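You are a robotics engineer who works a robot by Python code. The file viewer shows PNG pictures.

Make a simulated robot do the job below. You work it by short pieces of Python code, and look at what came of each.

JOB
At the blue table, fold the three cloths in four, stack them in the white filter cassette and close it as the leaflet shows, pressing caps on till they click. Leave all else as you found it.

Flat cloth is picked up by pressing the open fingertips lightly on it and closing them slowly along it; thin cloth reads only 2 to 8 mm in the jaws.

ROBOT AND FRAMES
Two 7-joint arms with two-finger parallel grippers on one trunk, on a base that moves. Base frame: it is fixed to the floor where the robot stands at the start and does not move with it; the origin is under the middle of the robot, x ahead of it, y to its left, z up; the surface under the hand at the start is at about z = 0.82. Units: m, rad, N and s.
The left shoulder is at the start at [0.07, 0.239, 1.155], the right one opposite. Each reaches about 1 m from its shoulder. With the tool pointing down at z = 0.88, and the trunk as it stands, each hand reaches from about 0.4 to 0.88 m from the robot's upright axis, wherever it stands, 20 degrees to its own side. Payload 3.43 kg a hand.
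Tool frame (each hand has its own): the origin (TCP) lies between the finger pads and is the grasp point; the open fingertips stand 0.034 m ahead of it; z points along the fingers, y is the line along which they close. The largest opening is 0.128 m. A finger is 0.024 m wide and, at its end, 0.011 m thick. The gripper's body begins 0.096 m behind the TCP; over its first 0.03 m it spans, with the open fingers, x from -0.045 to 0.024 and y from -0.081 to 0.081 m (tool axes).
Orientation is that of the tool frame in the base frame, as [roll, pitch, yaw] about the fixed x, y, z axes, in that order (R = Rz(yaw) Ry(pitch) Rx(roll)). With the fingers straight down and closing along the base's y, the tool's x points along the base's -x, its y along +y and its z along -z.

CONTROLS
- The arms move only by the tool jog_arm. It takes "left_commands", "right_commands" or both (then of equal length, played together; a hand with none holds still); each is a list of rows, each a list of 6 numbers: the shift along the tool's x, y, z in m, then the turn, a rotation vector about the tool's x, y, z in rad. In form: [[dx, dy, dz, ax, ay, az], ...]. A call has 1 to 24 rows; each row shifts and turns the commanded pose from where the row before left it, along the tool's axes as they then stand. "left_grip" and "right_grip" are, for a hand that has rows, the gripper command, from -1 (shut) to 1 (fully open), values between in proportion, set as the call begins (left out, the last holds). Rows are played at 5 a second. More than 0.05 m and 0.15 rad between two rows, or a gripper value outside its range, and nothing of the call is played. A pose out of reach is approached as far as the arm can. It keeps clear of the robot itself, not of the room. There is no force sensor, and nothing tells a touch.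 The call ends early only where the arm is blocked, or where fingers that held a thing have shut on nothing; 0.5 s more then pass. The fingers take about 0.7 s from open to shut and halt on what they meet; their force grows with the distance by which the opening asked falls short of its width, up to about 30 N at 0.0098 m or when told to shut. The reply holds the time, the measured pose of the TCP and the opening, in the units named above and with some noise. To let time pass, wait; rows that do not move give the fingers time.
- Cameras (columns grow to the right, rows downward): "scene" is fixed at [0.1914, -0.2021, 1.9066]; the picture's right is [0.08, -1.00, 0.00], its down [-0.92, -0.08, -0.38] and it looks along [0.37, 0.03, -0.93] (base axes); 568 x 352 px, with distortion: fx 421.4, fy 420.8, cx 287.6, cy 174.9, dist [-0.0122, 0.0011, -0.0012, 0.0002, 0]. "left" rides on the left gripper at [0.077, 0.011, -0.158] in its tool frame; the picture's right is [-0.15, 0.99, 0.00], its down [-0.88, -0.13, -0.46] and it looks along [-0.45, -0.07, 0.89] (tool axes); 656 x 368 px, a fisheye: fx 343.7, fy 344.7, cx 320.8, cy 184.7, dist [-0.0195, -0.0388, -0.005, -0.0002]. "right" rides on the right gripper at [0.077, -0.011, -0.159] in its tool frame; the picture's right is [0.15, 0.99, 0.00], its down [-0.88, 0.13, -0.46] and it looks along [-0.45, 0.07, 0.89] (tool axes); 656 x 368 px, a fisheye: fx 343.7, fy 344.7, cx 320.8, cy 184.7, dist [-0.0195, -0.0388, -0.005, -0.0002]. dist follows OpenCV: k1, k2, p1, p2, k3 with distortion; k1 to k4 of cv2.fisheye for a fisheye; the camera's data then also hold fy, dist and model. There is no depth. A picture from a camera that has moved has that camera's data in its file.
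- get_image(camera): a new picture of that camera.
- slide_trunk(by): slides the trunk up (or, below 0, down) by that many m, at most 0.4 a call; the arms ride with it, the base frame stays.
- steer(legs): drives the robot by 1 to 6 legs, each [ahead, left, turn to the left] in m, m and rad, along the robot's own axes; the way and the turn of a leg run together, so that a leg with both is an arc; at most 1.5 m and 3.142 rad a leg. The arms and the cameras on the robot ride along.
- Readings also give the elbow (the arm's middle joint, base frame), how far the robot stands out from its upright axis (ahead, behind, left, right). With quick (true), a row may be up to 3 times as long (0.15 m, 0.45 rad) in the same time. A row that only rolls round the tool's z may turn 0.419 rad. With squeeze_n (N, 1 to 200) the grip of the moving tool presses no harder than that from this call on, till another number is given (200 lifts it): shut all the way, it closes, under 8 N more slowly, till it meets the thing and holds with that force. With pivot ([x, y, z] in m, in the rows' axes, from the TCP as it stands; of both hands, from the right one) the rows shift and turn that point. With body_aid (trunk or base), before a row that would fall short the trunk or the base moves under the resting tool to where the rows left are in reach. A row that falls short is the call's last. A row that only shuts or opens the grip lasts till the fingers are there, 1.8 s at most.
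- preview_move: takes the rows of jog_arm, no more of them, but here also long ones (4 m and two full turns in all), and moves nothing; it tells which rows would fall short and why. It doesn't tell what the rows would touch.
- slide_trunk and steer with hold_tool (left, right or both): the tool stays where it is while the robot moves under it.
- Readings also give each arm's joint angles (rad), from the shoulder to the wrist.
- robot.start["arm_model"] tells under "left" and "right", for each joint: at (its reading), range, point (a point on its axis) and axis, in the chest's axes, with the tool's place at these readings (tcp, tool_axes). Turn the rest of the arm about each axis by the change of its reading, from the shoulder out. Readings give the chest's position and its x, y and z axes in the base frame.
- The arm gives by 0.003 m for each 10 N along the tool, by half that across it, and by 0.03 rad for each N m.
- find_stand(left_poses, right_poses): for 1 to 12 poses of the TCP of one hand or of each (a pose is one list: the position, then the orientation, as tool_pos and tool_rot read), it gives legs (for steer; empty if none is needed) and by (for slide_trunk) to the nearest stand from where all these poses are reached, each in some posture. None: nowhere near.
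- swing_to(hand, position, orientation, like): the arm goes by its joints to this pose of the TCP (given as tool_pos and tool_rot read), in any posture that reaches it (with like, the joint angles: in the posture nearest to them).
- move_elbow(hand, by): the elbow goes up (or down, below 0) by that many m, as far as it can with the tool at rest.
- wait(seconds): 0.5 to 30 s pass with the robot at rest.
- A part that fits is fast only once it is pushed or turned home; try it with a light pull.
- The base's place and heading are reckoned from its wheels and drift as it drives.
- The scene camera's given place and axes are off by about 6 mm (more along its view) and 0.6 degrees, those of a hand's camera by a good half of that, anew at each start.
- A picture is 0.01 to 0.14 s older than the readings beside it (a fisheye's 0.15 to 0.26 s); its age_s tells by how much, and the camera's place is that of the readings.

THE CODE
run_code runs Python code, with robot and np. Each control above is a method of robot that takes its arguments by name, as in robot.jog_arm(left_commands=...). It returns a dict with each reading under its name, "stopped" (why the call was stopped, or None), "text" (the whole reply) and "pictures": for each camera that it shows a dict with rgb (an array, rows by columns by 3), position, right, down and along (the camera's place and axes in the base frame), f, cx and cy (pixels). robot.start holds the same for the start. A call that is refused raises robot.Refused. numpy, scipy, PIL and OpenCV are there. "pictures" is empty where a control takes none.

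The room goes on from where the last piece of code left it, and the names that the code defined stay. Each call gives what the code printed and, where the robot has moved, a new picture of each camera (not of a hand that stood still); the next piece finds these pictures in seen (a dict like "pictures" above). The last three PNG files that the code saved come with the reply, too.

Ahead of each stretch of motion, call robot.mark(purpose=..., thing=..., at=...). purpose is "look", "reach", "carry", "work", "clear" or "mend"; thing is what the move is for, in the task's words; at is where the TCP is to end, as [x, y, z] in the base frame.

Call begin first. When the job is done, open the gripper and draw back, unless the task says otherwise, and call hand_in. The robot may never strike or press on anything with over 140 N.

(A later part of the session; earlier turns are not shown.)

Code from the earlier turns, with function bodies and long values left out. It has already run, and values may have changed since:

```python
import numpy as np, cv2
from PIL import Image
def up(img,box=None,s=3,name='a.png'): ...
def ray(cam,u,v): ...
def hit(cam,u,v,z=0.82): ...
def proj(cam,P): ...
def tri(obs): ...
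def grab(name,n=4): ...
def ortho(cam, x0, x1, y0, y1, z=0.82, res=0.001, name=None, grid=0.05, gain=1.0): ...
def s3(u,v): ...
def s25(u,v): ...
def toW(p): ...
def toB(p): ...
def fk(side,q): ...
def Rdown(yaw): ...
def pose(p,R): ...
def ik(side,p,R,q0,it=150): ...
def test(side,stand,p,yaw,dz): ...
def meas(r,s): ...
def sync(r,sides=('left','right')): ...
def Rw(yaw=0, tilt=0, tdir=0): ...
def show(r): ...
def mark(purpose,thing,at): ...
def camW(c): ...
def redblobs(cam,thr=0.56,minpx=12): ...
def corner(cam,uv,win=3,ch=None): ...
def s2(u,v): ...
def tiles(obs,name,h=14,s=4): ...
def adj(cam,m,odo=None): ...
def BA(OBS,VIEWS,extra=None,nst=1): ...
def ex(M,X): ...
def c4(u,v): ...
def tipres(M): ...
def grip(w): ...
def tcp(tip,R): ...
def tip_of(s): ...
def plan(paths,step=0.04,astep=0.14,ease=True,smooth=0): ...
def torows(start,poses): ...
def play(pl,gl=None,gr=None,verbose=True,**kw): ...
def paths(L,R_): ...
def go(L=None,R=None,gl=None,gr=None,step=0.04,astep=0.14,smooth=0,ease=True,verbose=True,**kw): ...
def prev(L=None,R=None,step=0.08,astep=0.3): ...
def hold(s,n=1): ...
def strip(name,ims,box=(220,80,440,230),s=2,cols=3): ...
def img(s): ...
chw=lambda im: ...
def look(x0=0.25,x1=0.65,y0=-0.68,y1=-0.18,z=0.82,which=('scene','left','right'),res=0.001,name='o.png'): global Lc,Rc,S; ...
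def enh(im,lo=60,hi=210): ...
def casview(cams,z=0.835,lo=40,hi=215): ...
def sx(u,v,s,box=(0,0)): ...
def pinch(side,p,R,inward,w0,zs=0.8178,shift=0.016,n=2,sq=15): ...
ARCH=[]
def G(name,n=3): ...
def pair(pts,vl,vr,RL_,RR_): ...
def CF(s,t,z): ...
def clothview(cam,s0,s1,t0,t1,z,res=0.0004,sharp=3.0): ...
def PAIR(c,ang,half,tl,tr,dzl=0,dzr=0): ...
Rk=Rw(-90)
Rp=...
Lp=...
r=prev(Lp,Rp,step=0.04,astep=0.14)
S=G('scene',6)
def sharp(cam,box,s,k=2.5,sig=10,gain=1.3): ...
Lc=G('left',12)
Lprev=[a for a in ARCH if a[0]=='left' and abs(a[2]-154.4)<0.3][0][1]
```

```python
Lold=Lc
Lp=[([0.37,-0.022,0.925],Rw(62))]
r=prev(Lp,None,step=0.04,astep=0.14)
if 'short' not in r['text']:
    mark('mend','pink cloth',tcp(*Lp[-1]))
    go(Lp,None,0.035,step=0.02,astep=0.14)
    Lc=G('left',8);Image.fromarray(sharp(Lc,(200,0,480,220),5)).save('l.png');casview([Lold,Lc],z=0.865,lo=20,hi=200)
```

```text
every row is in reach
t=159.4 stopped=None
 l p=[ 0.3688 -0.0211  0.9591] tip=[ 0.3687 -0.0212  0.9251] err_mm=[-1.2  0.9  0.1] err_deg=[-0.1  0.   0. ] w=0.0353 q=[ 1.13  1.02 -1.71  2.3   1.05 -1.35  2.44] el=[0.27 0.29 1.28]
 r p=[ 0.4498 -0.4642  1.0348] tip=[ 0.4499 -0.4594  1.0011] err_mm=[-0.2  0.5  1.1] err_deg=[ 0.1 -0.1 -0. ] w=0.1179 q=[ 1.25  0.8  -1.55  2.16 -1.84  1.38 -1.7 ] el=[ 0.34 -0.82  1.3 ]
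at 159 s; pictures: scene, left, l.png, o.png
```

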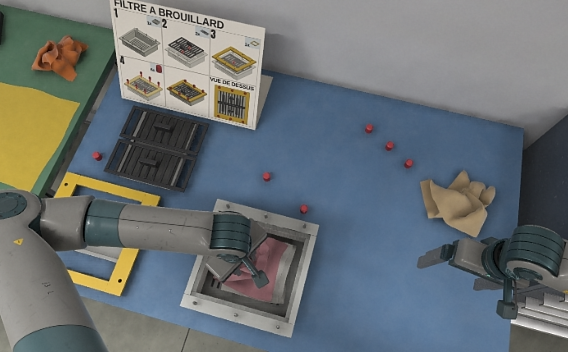

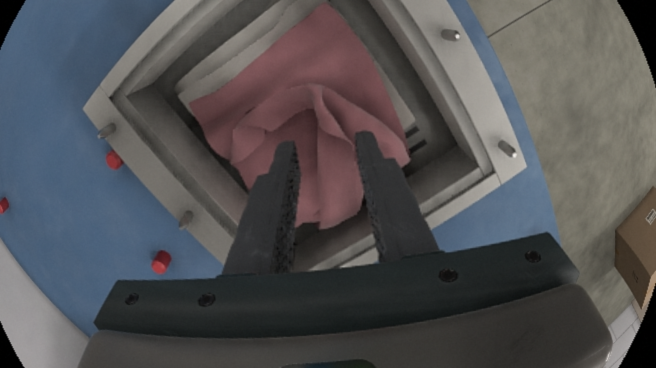

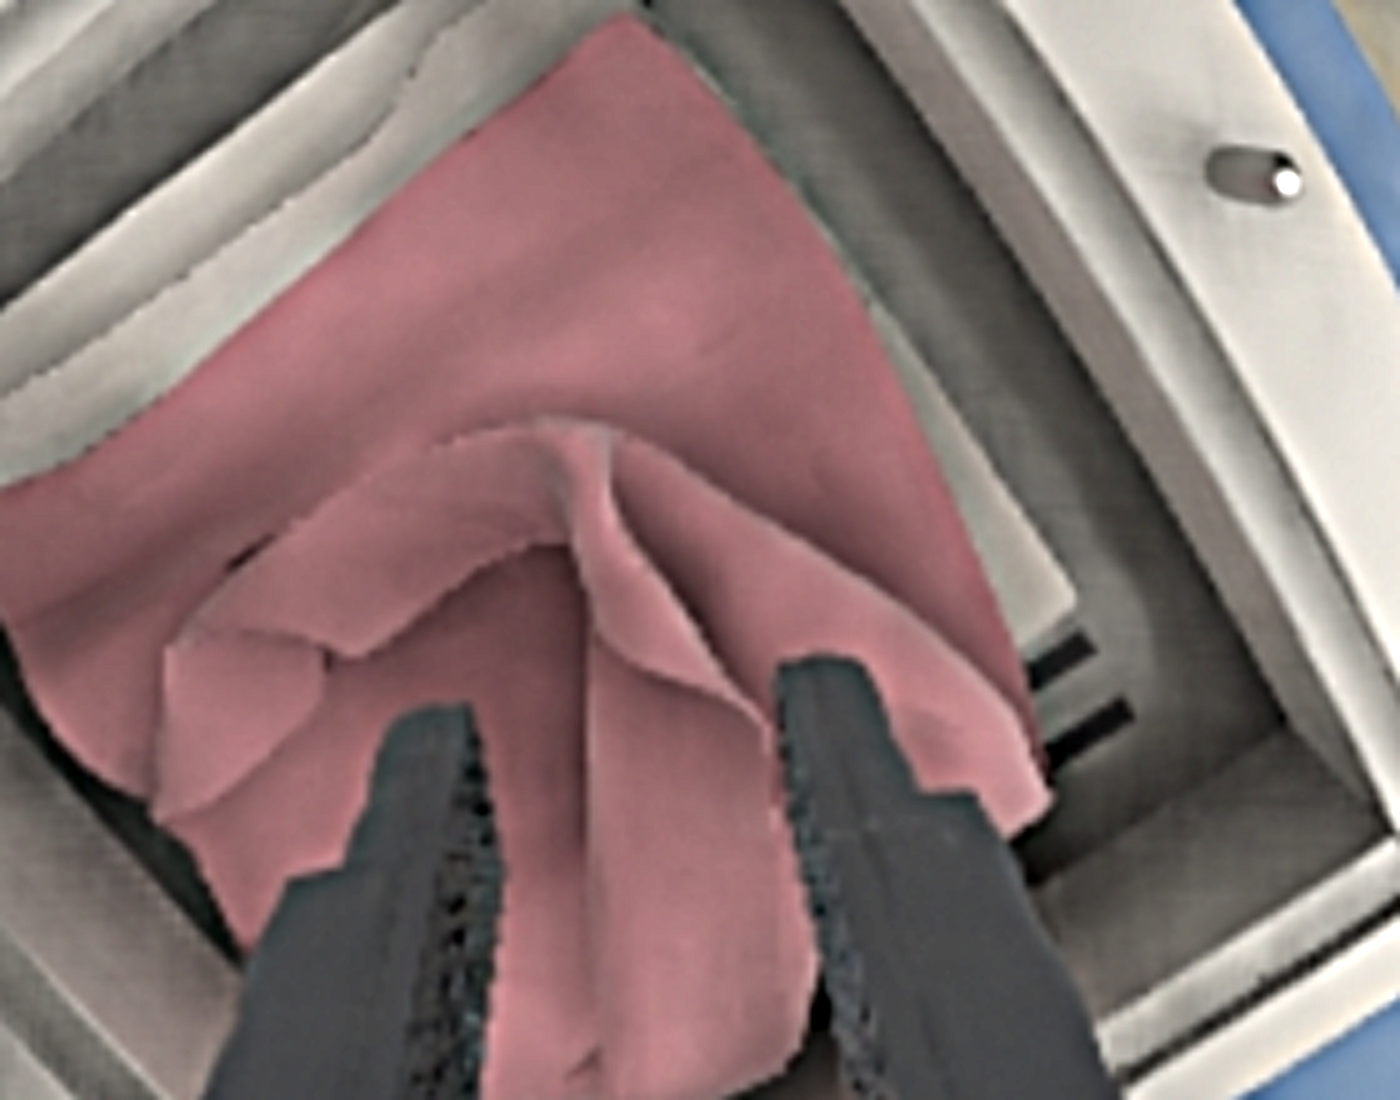

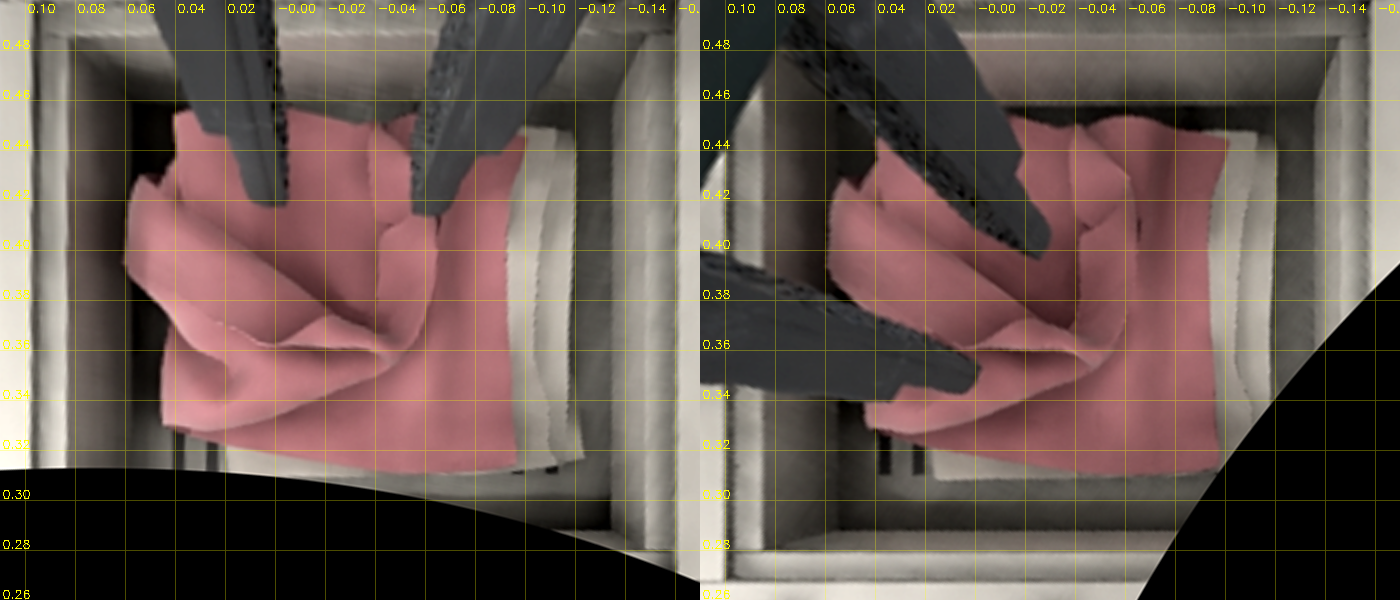

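```python
for nm,a,b in [('F',(470,597),(618,655)),('base',(215,460),(560,420)),('end',(650,453),(745,712)),('hemcorner',(400,1235),(155,818)),('hemnotch',(330,915),(345,658)),('fold near',(992,148),(1050,800)),('strip wall',(1155,660),(800,1050)),('stripnotch',(1005,890),(590,1065))]:
    print(nm,tri([(Lold,*sx(*a,7,(260,0))),(Lc,*sx(*b,5,(200,0)))]))
print(tri([(Lold,*sx(192,110,4,(170,0))),(Lc,*sx(625,12,5,(200,0)))]))
```

```text
F (array([ 0.36650327, -0.02851477,  0.90436109]), [0.0012, 0.0012])
base (array([ 0.3644325 , -0.04361839,  0.7968988 ]), [0.0023, 0.0023])
end (array([ 0.36063649, -0.00189286,  0.87392588]), [0.0001, 0.0001])
hemcorner (array([ 0.44947093, -0.04116677,  0.86585287]), [0.0001, 0.0001])
hemnotch (array([ 0.4076396 , -0.04311498,  0.86558525]), [0.0007, 0.0007])
fold near (array([0.33036263, 0.05747742, 0.83587743]), [0.0005, 0.0005])
strip wall (array([0.39605599, 0.06879307, 0.84674195]), [0.0027, 0.0027])
stripnotch (array([0.41977075, 0.03841994, 0.8657343 ]), [0.0003, 0.0003])
(array([ 0.31352612, -0.09784605,  0.84934112]), [0.0002, 0.0002])
at 159 s; pictures: none, as the robot has not moved
```

```python
RF=Rw(78); pF=np.array([0.3665,-0.018,0.864])
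mark('mend','pink cloth',tcp(pF,RF))
go([(pF+[0,0,0.03],RF),(pF,RF)],None,0.03,step=[0.02,0.012])
I=[img('left')]
go([(pF,RF)],None,0.0);I.append(img('left'))
go([(pF+[-0.004,-0.008,0.028],Rw(62))],None,step=0.01,astep=0.1);I.append(img('left'))
strip('t.png',[enh(i,20,170) for i in I],box=(190,0,470,260),cols=3,s=2)
```

```text
t=161.1 stopped=None
 l p=[ 0.365  -0.0176  0.898 ] tip=[ 0.3649 -0.0176  0.864 ] err_mm=[-1.5  0.4  0. ] err_deg=[-0.1  0.1 -0. ] w=0.0301 q=[ 1.    0.99 -1.72  2.19  0.93 -1.28  2.69] el=[0.26 0.28 1.25]
 r p=[ 0.4497 -0.4643  1.0349] tip=[ 0.4497 -0.4595  1.0012] err_mm=[-0.3  0.5  1.2] err_deg=[ 0.1 -0.1 -0. ] w=0.1179 q=[ 1.25  0.8  -1.55  2.16 -1.84  1.38 -1.7 ] el=[ 0.34 -0.82  1.3 ]
t=162.6 stopped=None
 l p=[ 0.3654 -0.0175  0.8985] tip=[ 0.3653 -0.0176  0.8645] err_mm=[-1.1  0.5  0.5] err_deg=[-0.1  0.2 -0. ] w=0.0021 q=[ 1.    0.99 -1.71  2.19  0.94 -1.28  2.69] el=[0.26 0.28 1.25]
 r p=[ 0.4499 -0.4643  1.0348] tip=[ 0.4499 -0.4595  1.0011] err_mm=[-0.1  0.4  1.1] err_deg=[ 0.1 -0.1 -0. ] w=0.1179 q=[ 1.25  0.8  -1.55  2.16 -1.84  1.38 -1.7 ] el=[ 0.34 -0.82  1.3 ]
t=164.7 stopped=None
 l p=[ 0.3612 -0.026   0.9261] tip=[ 0.3611 -0.0261  0.8921] err_mm=[-1.3  0.   0.1] err_deg=[-0.2  0.2  0.1] w=0.0021 q=[ 1.07  0.99 -1.73  2.26  0.97 -1.32  2.46] el=[0.27 0.28 1.26]
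 r p=[ 0.4497 -0.4643  1.0348] tip=[ 0.4498 -0.4594  1.0011] err_mm=[-0.3  0.5  1.1] err_deg=[ 0.1 -0.1 -0. ] w=0.1179 q=[ 1.25  0.8  -1.55  2.16 -1.84  1.38 -1.7 ] el=[ 0.34 -0.82  1.3 ]
at 165 s; pictures: scene, left, t.png
```

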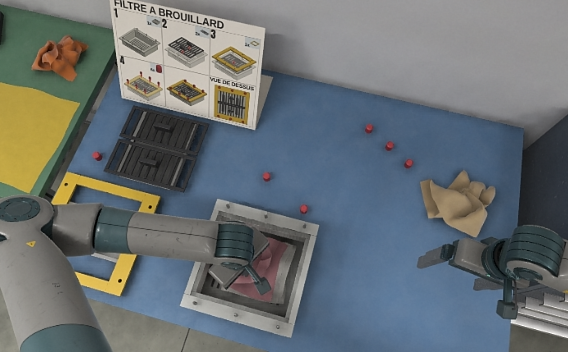

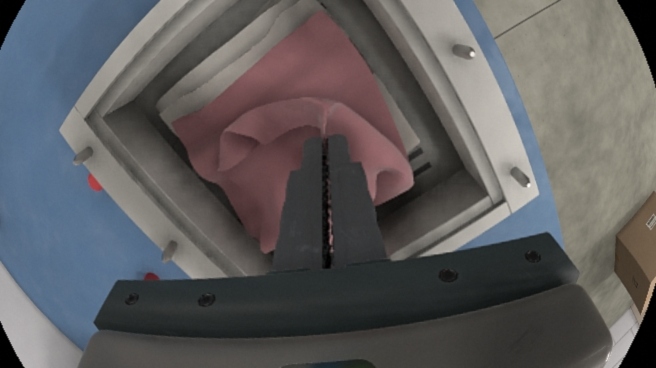

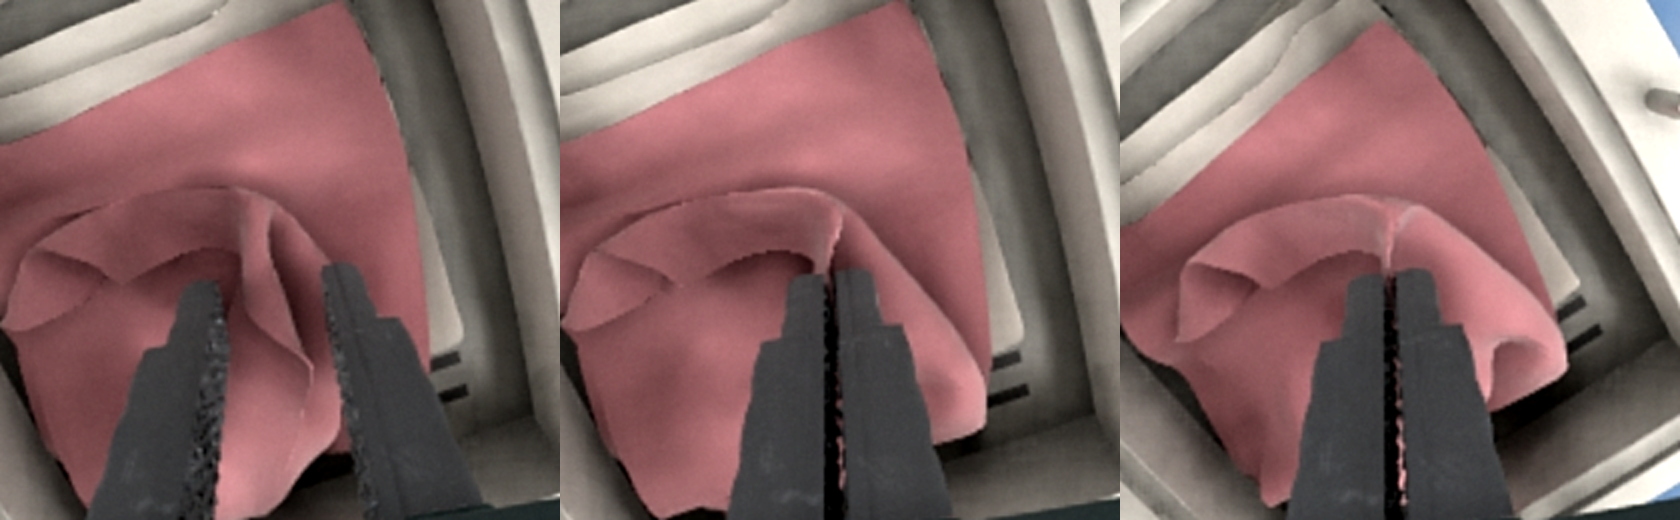

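```python
Lp=[([0.345,-0.045,0.902],Rw(15)),([0.328,-0.068,0.892],Rw(-30)),([0.322,-0.078,0.875],Rw(-55))]
r=prev(Lp,None,step=0.04,astep=0.14)
if 'short' not in r['text']:
    mark('mend','pink cloth',tcp(*Lp[-1]))
    go(Lp,None,step=0.01,astep=0.14,smooth=1)
    Lc=G('left',6);S=G('scene',6);Image.fromarray(sharp(Lc,(200,0,600,260),3.5)).save('l.png');casview([S,Lc],z=0.86,lo=20,hi=200)
```

```text
every row is in reach
t=168.2 stopped=None
 l p=[ 0.3209 -0.0782  0.9102] tip=[ 0.3209 -0.0781  0.8762] err_mm=[-1.1 -0.2  1.2] err_deg=[0.  0.1 0.1] w=0.0021 q=[ 1.28  0.79 -2.12  2.33  0.86 -1.21  0.78] el=[0.34 0.23 1.29]
 r p=[ 0.4497 -0.4645  1.0348] tip=[ 0.4498 -0.4597  1.0011] err_mm=[-0.3  0.3  1.1] err_deg=[ 0.1 -0.1 -0. ] w=0.1179 q=[ 1.25  0.8  -1.55  2.16 -1.84  1.38 -1.7 ] el=[ 0.34 -0.82  1.3 ]
at 168 s; pictures: scene, left, l.png, o.png
```

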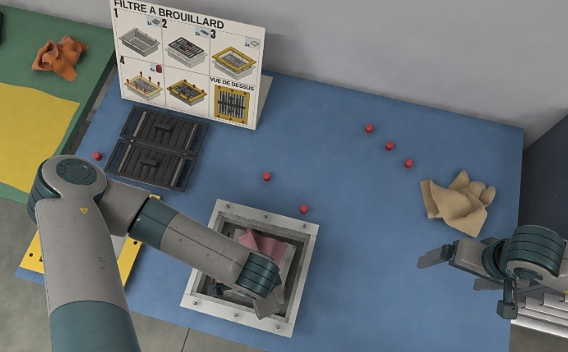

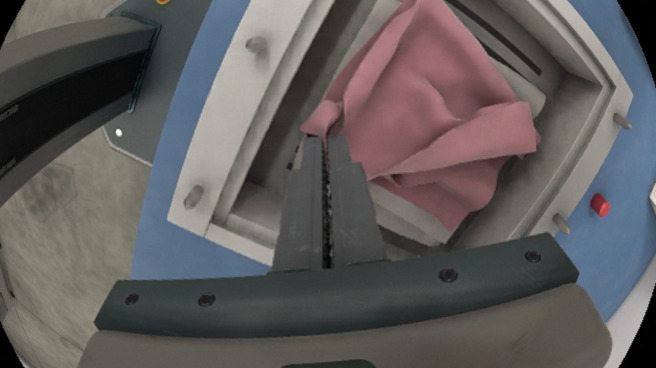

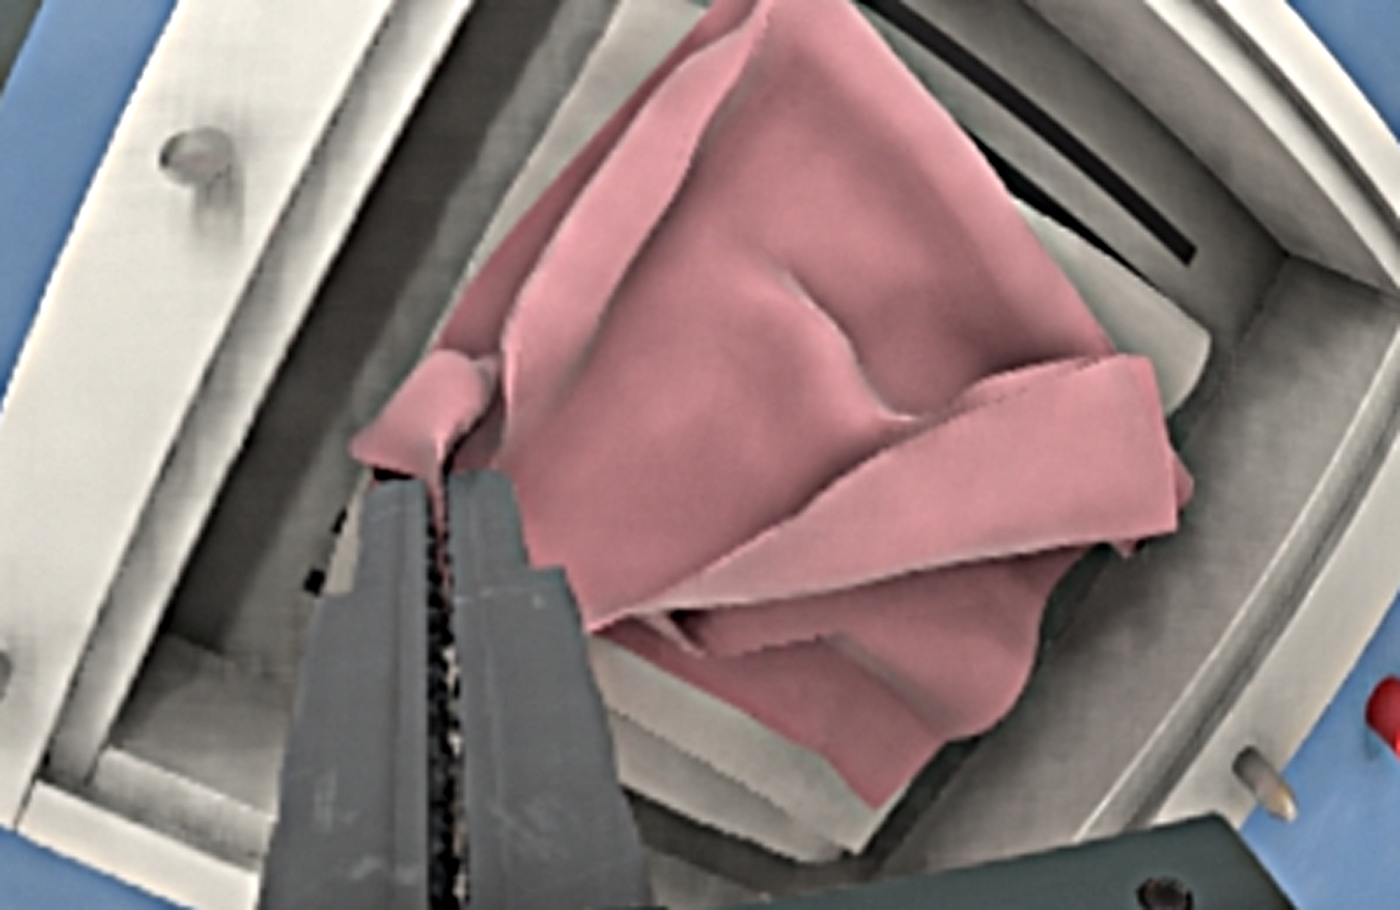

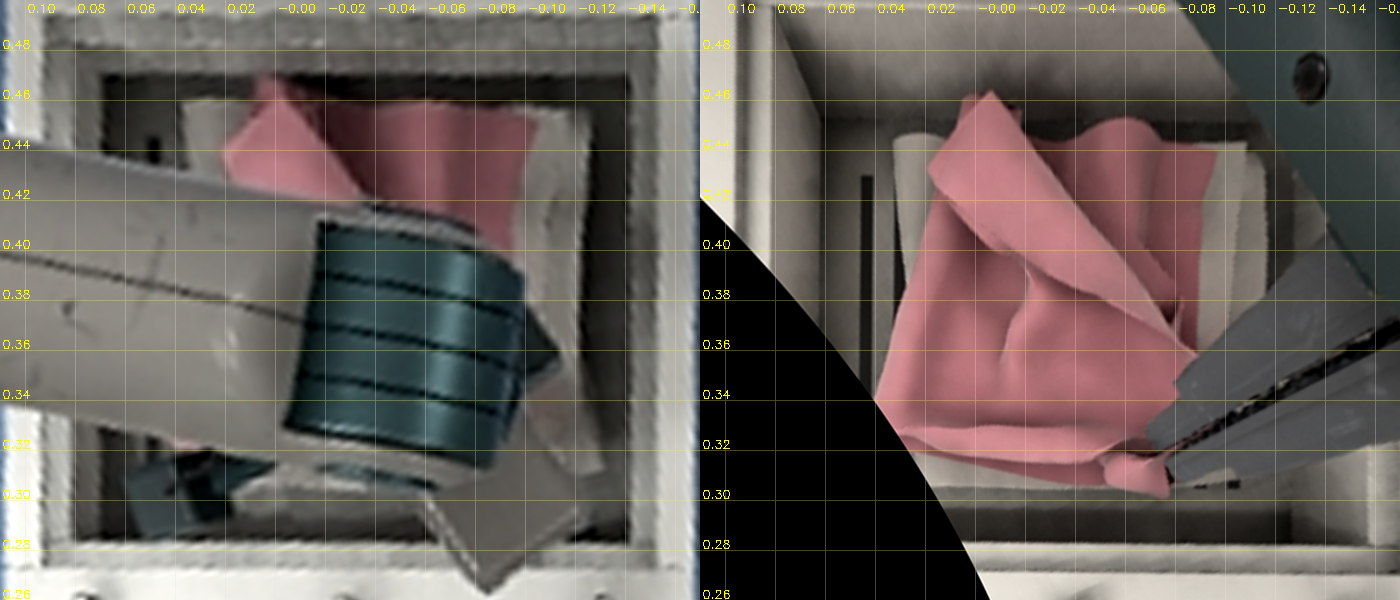

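```python
Lp=[([0.345,-0.055,0.93],Rw(-45)),([0.385,-0.03,1.0],Rw(-30)),([0.40,-0.03,1.07],Rw(-15))]
mark('mend','pink cloth',tcp(*Lp[-1]))
go(Lp,None,step=0.02,astep=0.14,smooth=1)
Lc=G('left',2);Rc=G('right',2);up(enh(Lc['rgb'],20,190),(130,0,530,280),3,'l.png');up(enh(Rc['rgb'],20,170),(400,0,656,230),4,'r.png')
```

```text
t=171.3 stopped=None
 l p=[ 0.399  -0.0301  1.1047] tip=[ 0.3988 -0.0302  1.0707] err_mm=[-1.  -0.1  0.7] err_deg=[-0.1  0.3 -0.1] w=0.0021 q=[ 1.69  1.   -1.9   2.37  1.45 -1.36  1.11] el=[0.3  0.29 1.42]
 r p=[ 0.4499 -0.4643  1.0348] tip=[ 0.4499 -0.4595  1.0011] err_mm=[-0.1  0.4  1.1] err_deg=[ 0.1 -0.1 -0. ] w=0.1179 q=[ 1.25  0.8  -1.55  2.16 -1.84  1.38 -1.7 ] el=[ 0.34 -0.82  1.3 ]
at 172 s; pictures: scene, left, l.png, r.png
```

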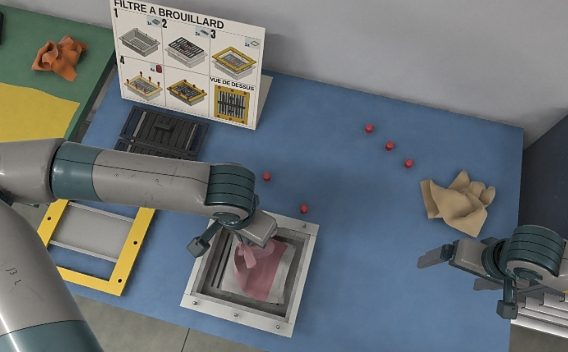

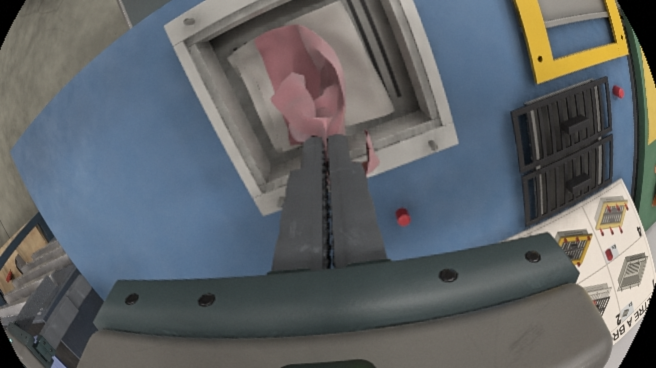

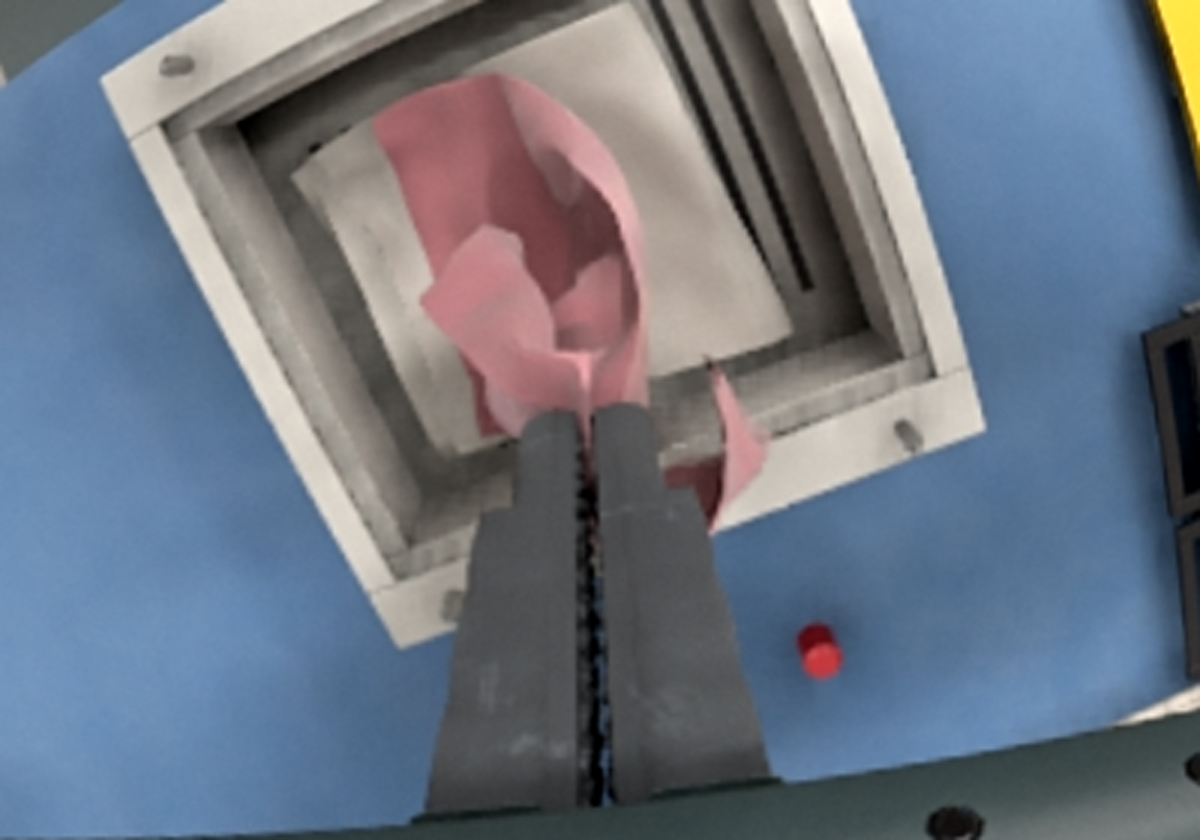

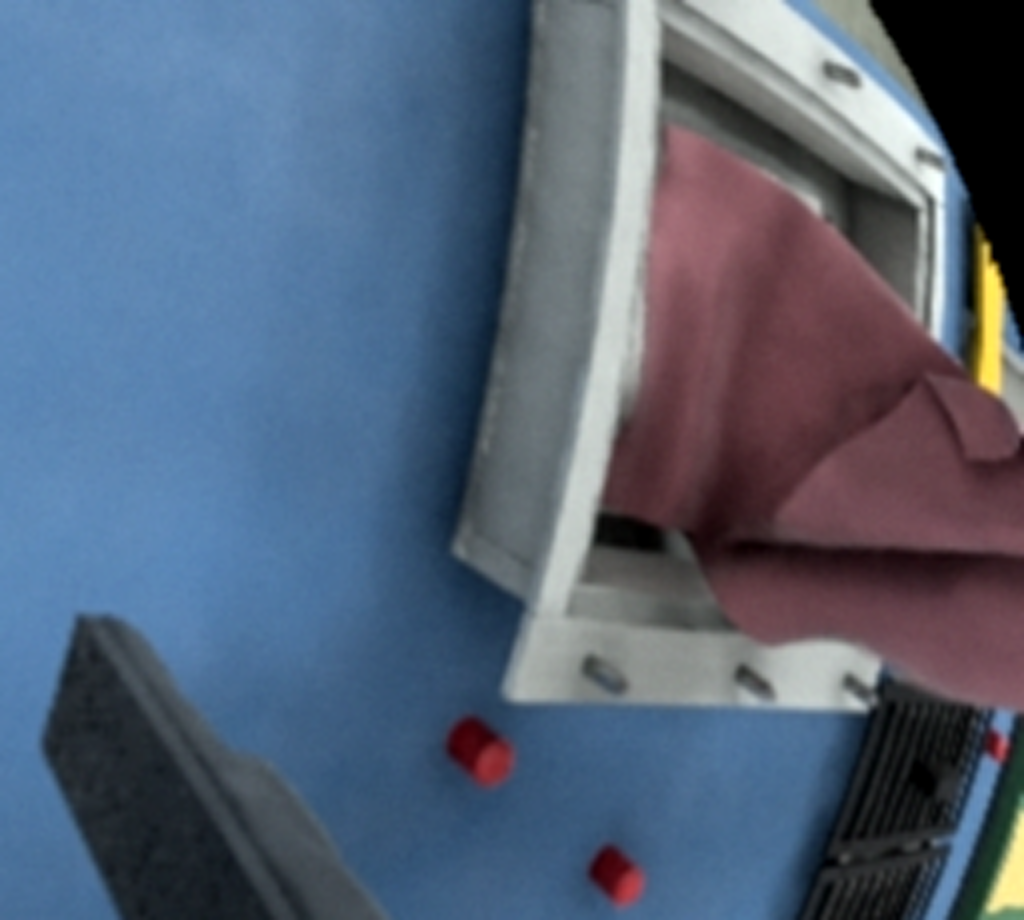

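```python
Lp=[([0.41,-0.04,1.16],Rw(-8)),([0.425,-0.08,1.25],Rw(0)),([0.47,-0.22,1.26],Rw(0)),([0.52,-0.36,1.22],Rw(0))]
Rp=[([0.45,-0.49,1.0],Rw(-5,10,90)),([0.45,-0.53,1.0],Rw(-5,14,90)),([0.45,-0.58,0.995],Rw(0,20,90)),([0.45,-0.60,0.99],Rw(0,25,90))]
r=prev(Lp,Rp,step=0.04,astep=0.14)
if 'short' not in r['text']:
    mark('mend','pink cloth',tcp(*Lp[-1]))
    go(Lp,Rp,None,0.05,step=[0.022,0.025,0.03,0.03],astep=0.14,smooth=2)
    Lc=G('left',1);Rc=G('right',1);S=G('scene',2);up(enh(Lc['rgb'],20,190),None,2,'l.png');up(enh(Rc['rgb'],20,170),None,2,'r.png');up(S['rgb'],(190,130,520,340),4,'s.png')
```

```text
every row is in reach
t=179.2 stopped=None
 l p=[ 0.5194 -0.36    1.2554] tip=[ 0.5193 -0.36    1.2214] err_mm=[-0.6  0.   1.4] err_deg=[-0.   0.1 -0.1] w=0.0021 q=[ 1.88  0.14 -1.71  1.65  1.87 -1.45  1.47] el=[ 0.45 -0.03  1.52]
 r p=[ 0.4498 -0.6151  1.0217] tip=[ 0.4498 -0.6008  0.9909] err_mm=[-0.2 -0.8  0.9] err_deg=[ 0.  -0.2 -0. ] w=0.0497 q=[ 1.11  1.23 -1.46  2.01 -1.51  1.04 -2.46] el=[ 0.2  -0.93  1.32]
at 180 s; pictures: scene, right, left, l.png, r.png, s.png
```

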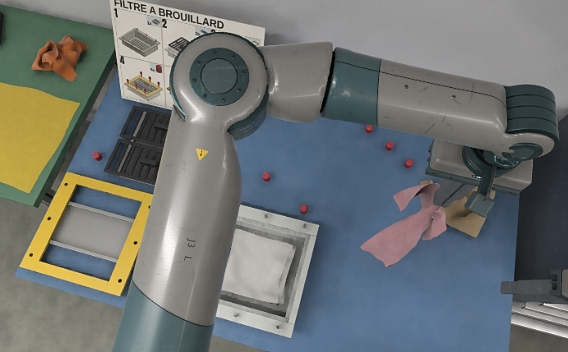

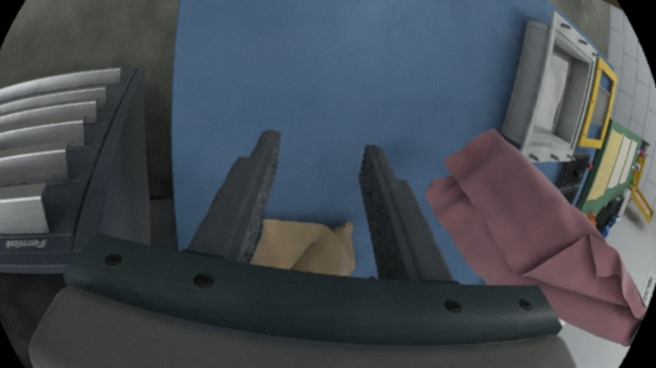

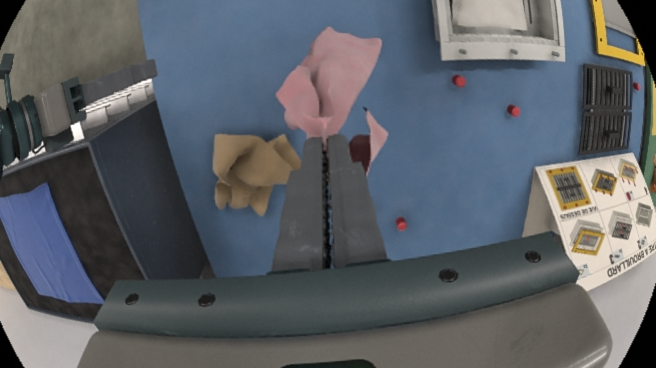

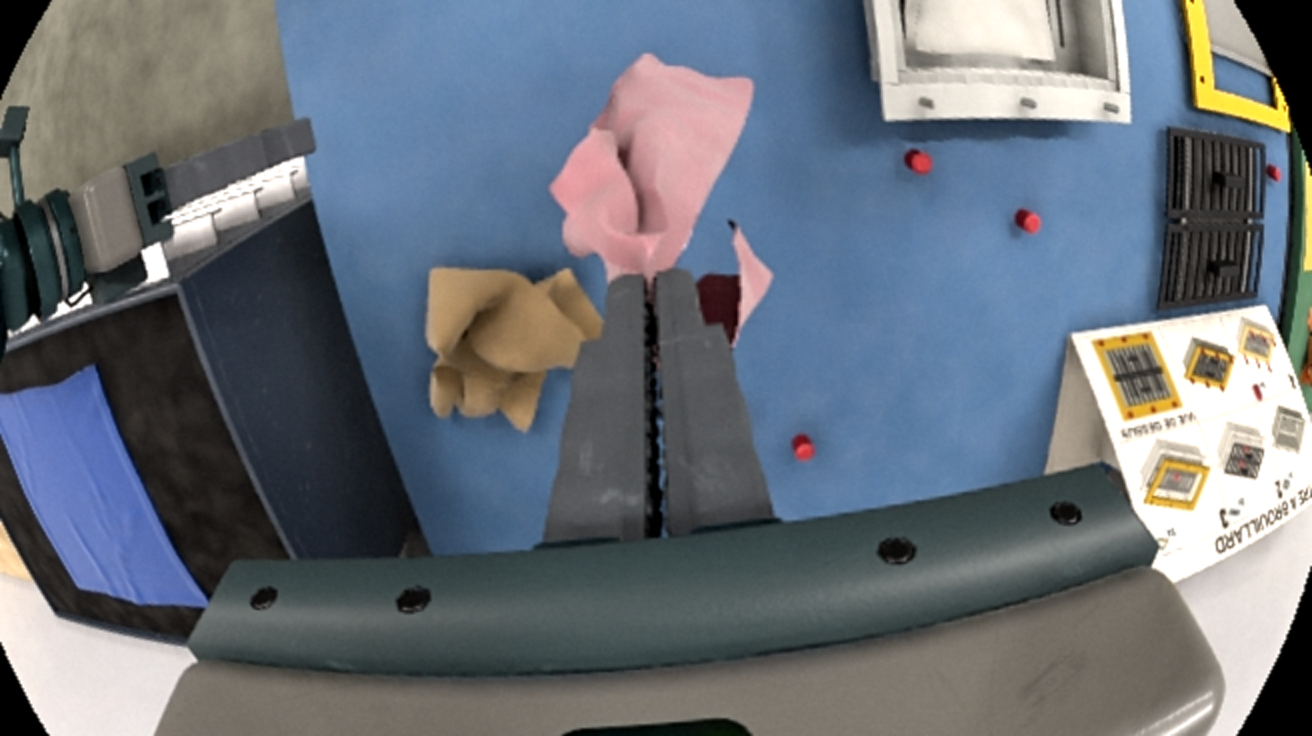

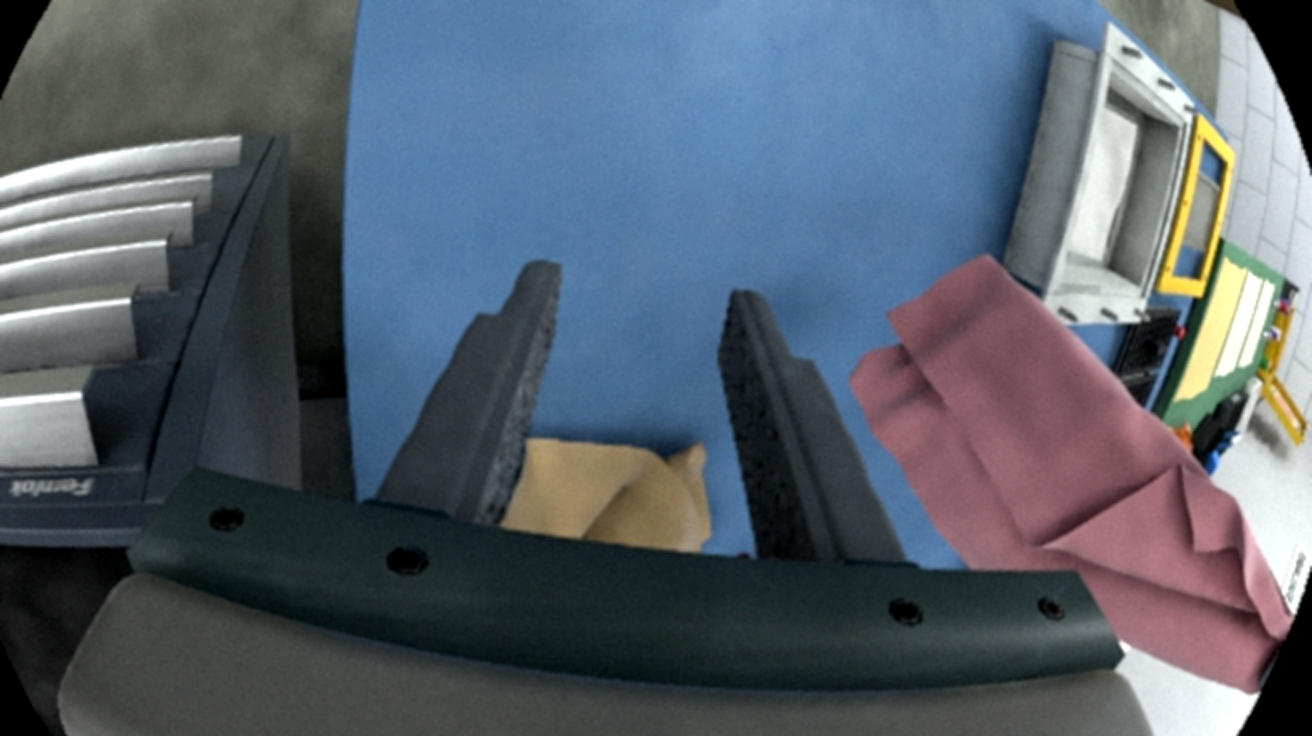

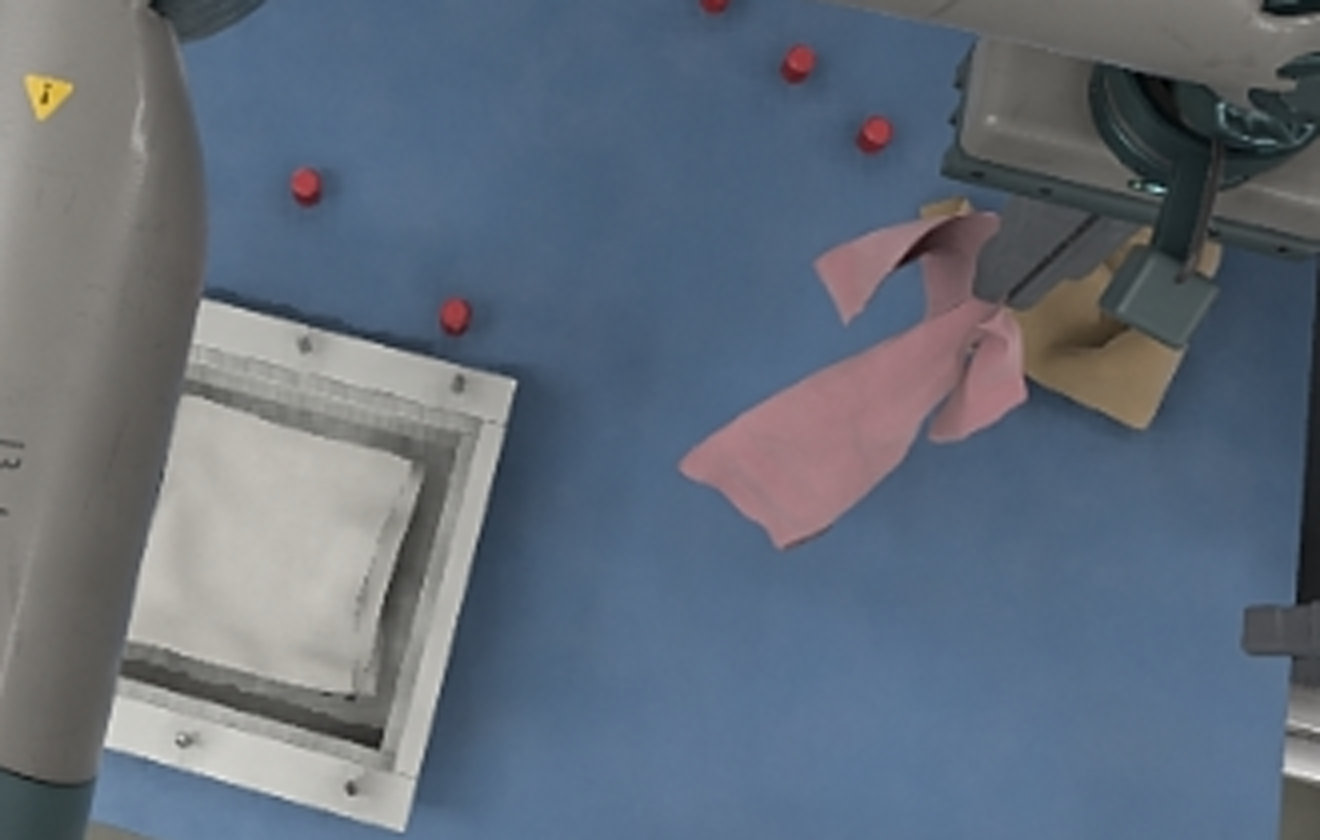

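```python
Lp=[([0.56,-0.385,1.16],Rw(0)),([0.53,-0.395,1.09],Rw(0)),([0.46,-0.405,1.0],Rw(0)),([0.38,-0.41,0.91],Rw(0)),([0.32,-0.41,0.85],Rw(0))]
Rp=[([0.45,-0.62,0.99],Rw(0,25,90))]*5
r=prev(Lp,Rp,step=0.04,astep=0.14)
if 'short' not in r['text']:
    mark('mend','pink cloth',tcp(*Lp[-1]))
    go(Lp,Rp,step=0.025,astep=0.14,smooth=2)
    look(0.22,0.65,-0.62,-0.20,z=0.825);up(enh(Lc['rgb'],20,190),None,2,'l.png');up(enh(Rc['rgb'],20,170),None,2,'r.png')
```

```text
every row is in reach
t=187.5 stopped=None
 l p=[ 0.3189 -0.4097  0.8852] tip=[ 0.3188 -0.4097  0.8512] err_mm=[-1.1  0.3  1.2] err_deg=[-0.1  0.1 -0.2] w=0.0021 q=[ 1.33 -0.12 -2.15  1.83  1.16 -1.13  2.12] el=[ 0.45 -0.14  1.28]
 r p=[ 0.4498 -0.6333  1.0221] tip=[ 0.4499 -0.6189  0.9913] err_mm=[-0.2  1.1  1.3] err_deg=[ 0.1 -0.2 -0. ] w=0.0497 q=[ 1.1   1.25 -1.45  1.99 -1.48  1.05 -2.52] el=[ 0.19 -0.93  1.32]
at 187 s; pictures: scene, right, left, o.png, l.png, r.png
```

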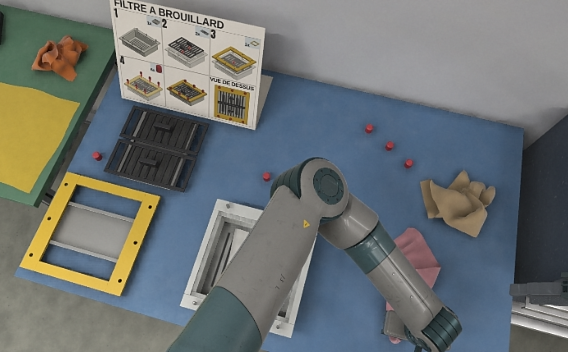

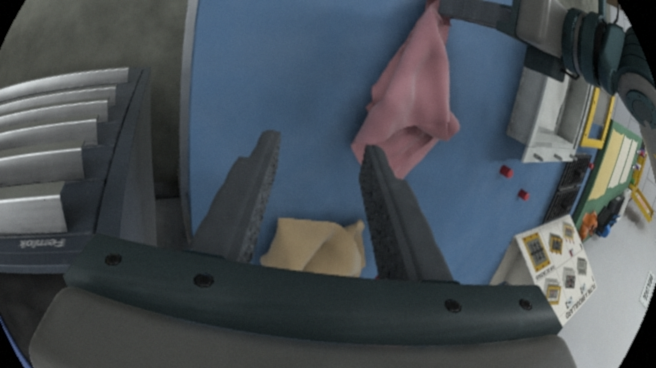

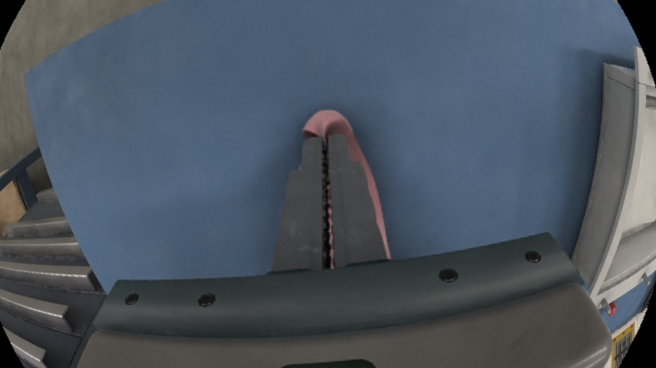

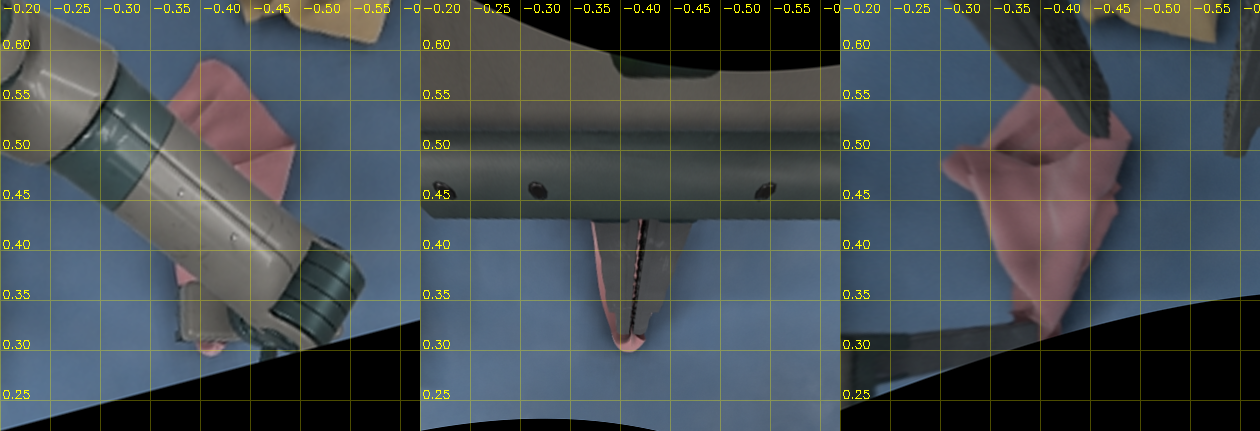

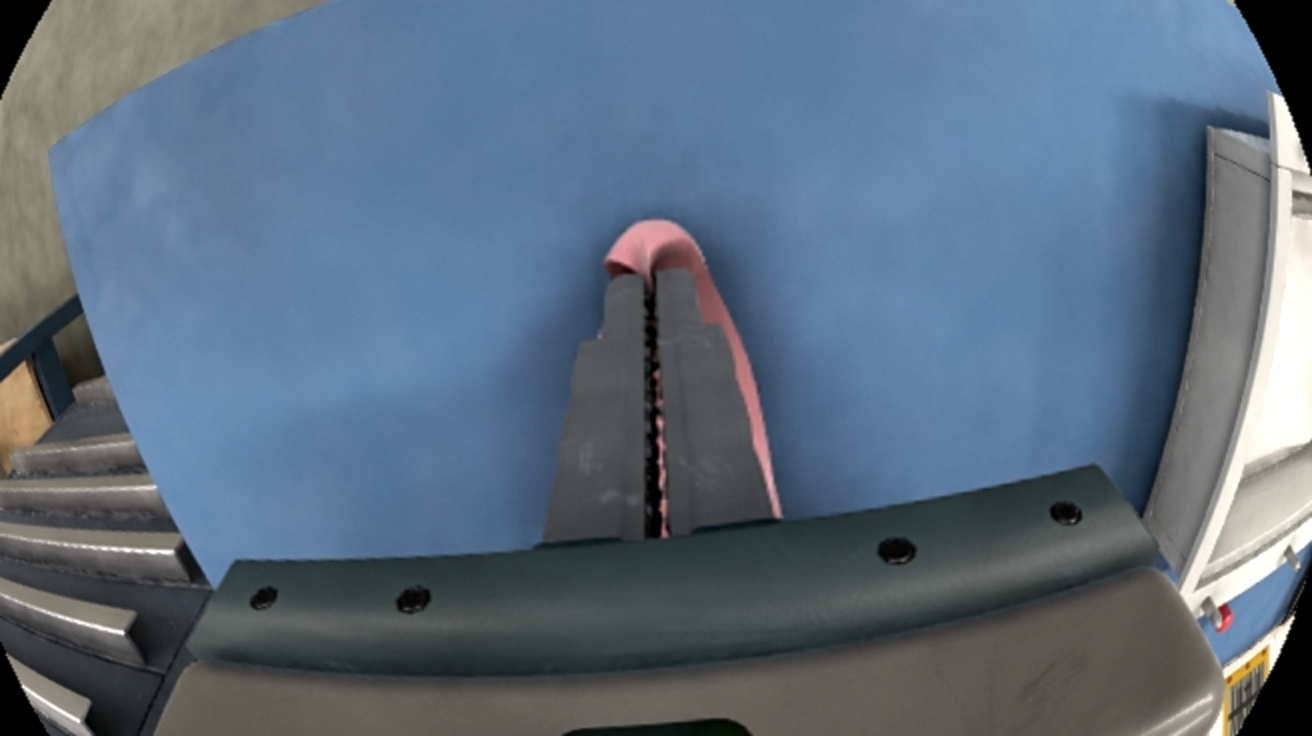

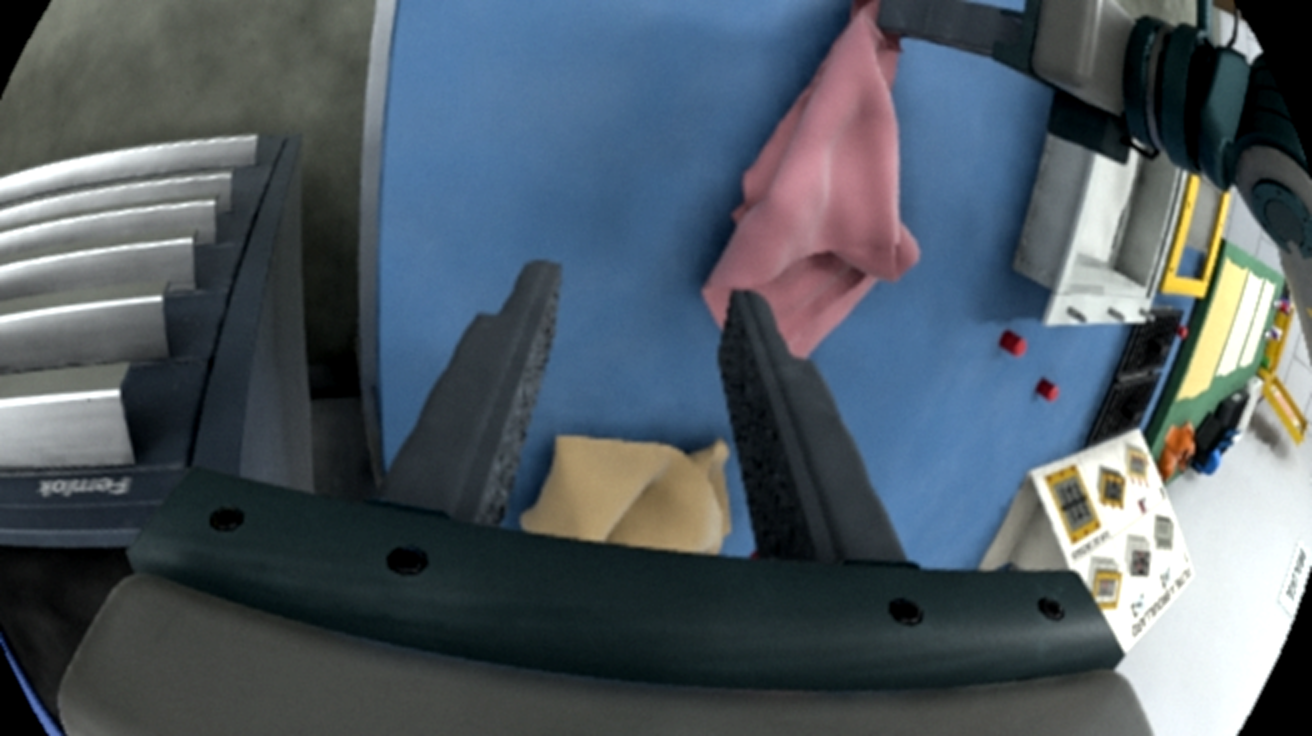

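```python
mark('clear','pink cloth',[0.50,-0.30,1.0])
go([([0.32,-0.41,0.853],Rw(0))],None,0.05,verbose=False)
go([([0.33,-0.405,0.90],Rw(0)),([0.42,-0.35,0.95],Rw(0)),([0.49,-0.30,0.96],Rw(0,10,-90))],None,step=0.035,smooth=2)
S=G('scene',8);Lc=G('left',8);Rc=G('right',8)
def orth(cams,x0,x1,y0,y1,z,res,k=2.2,gain=1.25,name='o.png',grid=0.05):
    T=[]
    for c in cams:
        c=dict(c);im=c['rgb'].astype(np.float32);bl=cv2.GaussianBlur(im,(0,0),4);c['rgb']=np.clip(bl*gain+(im-bl)*k,0,255).astype(np.uint8)
        ortho(c,x0,x1,y0,y1,z=z,res=res,name=name,grid=grid);T.append(np.array(Image.open(name)))
    Image.fromarray(np.hstack(T)).save(name)
orth([S,Lc,Rc],0.28,0.62,-0.53,-0.28,0.83,0.00045)
```

```text
t=190.8 stopped=None
 l p=[ 0.4889 -0.2935  0.9946] tip=[ 0.489  -0.2994  0.9611] err_mm=[-1.1  0.6  1.1] err_deg=[-0.  -0.2 -0.1] w=0.0504 q=[ 1.55  0.33 -2.01  1.87  1.4  -0.97  1.58] el=[0.45 0.05 1.37]
 r p=[ 0.4495 -0.6331  1.0218] tip=[ 0.4496 -0.6187  0.991 ] err_mm=[-0.5  1.3  1. ] err_deg=[ 0.1 -0.2 -0. ] w=0.0497 q=[ 1.1   1.25 -1.45  1.99 -1.48  1.05 -2.52] el=[ 0.19 -0.93  1.32]
at 191 s; pictures: scene, left, o.png
```

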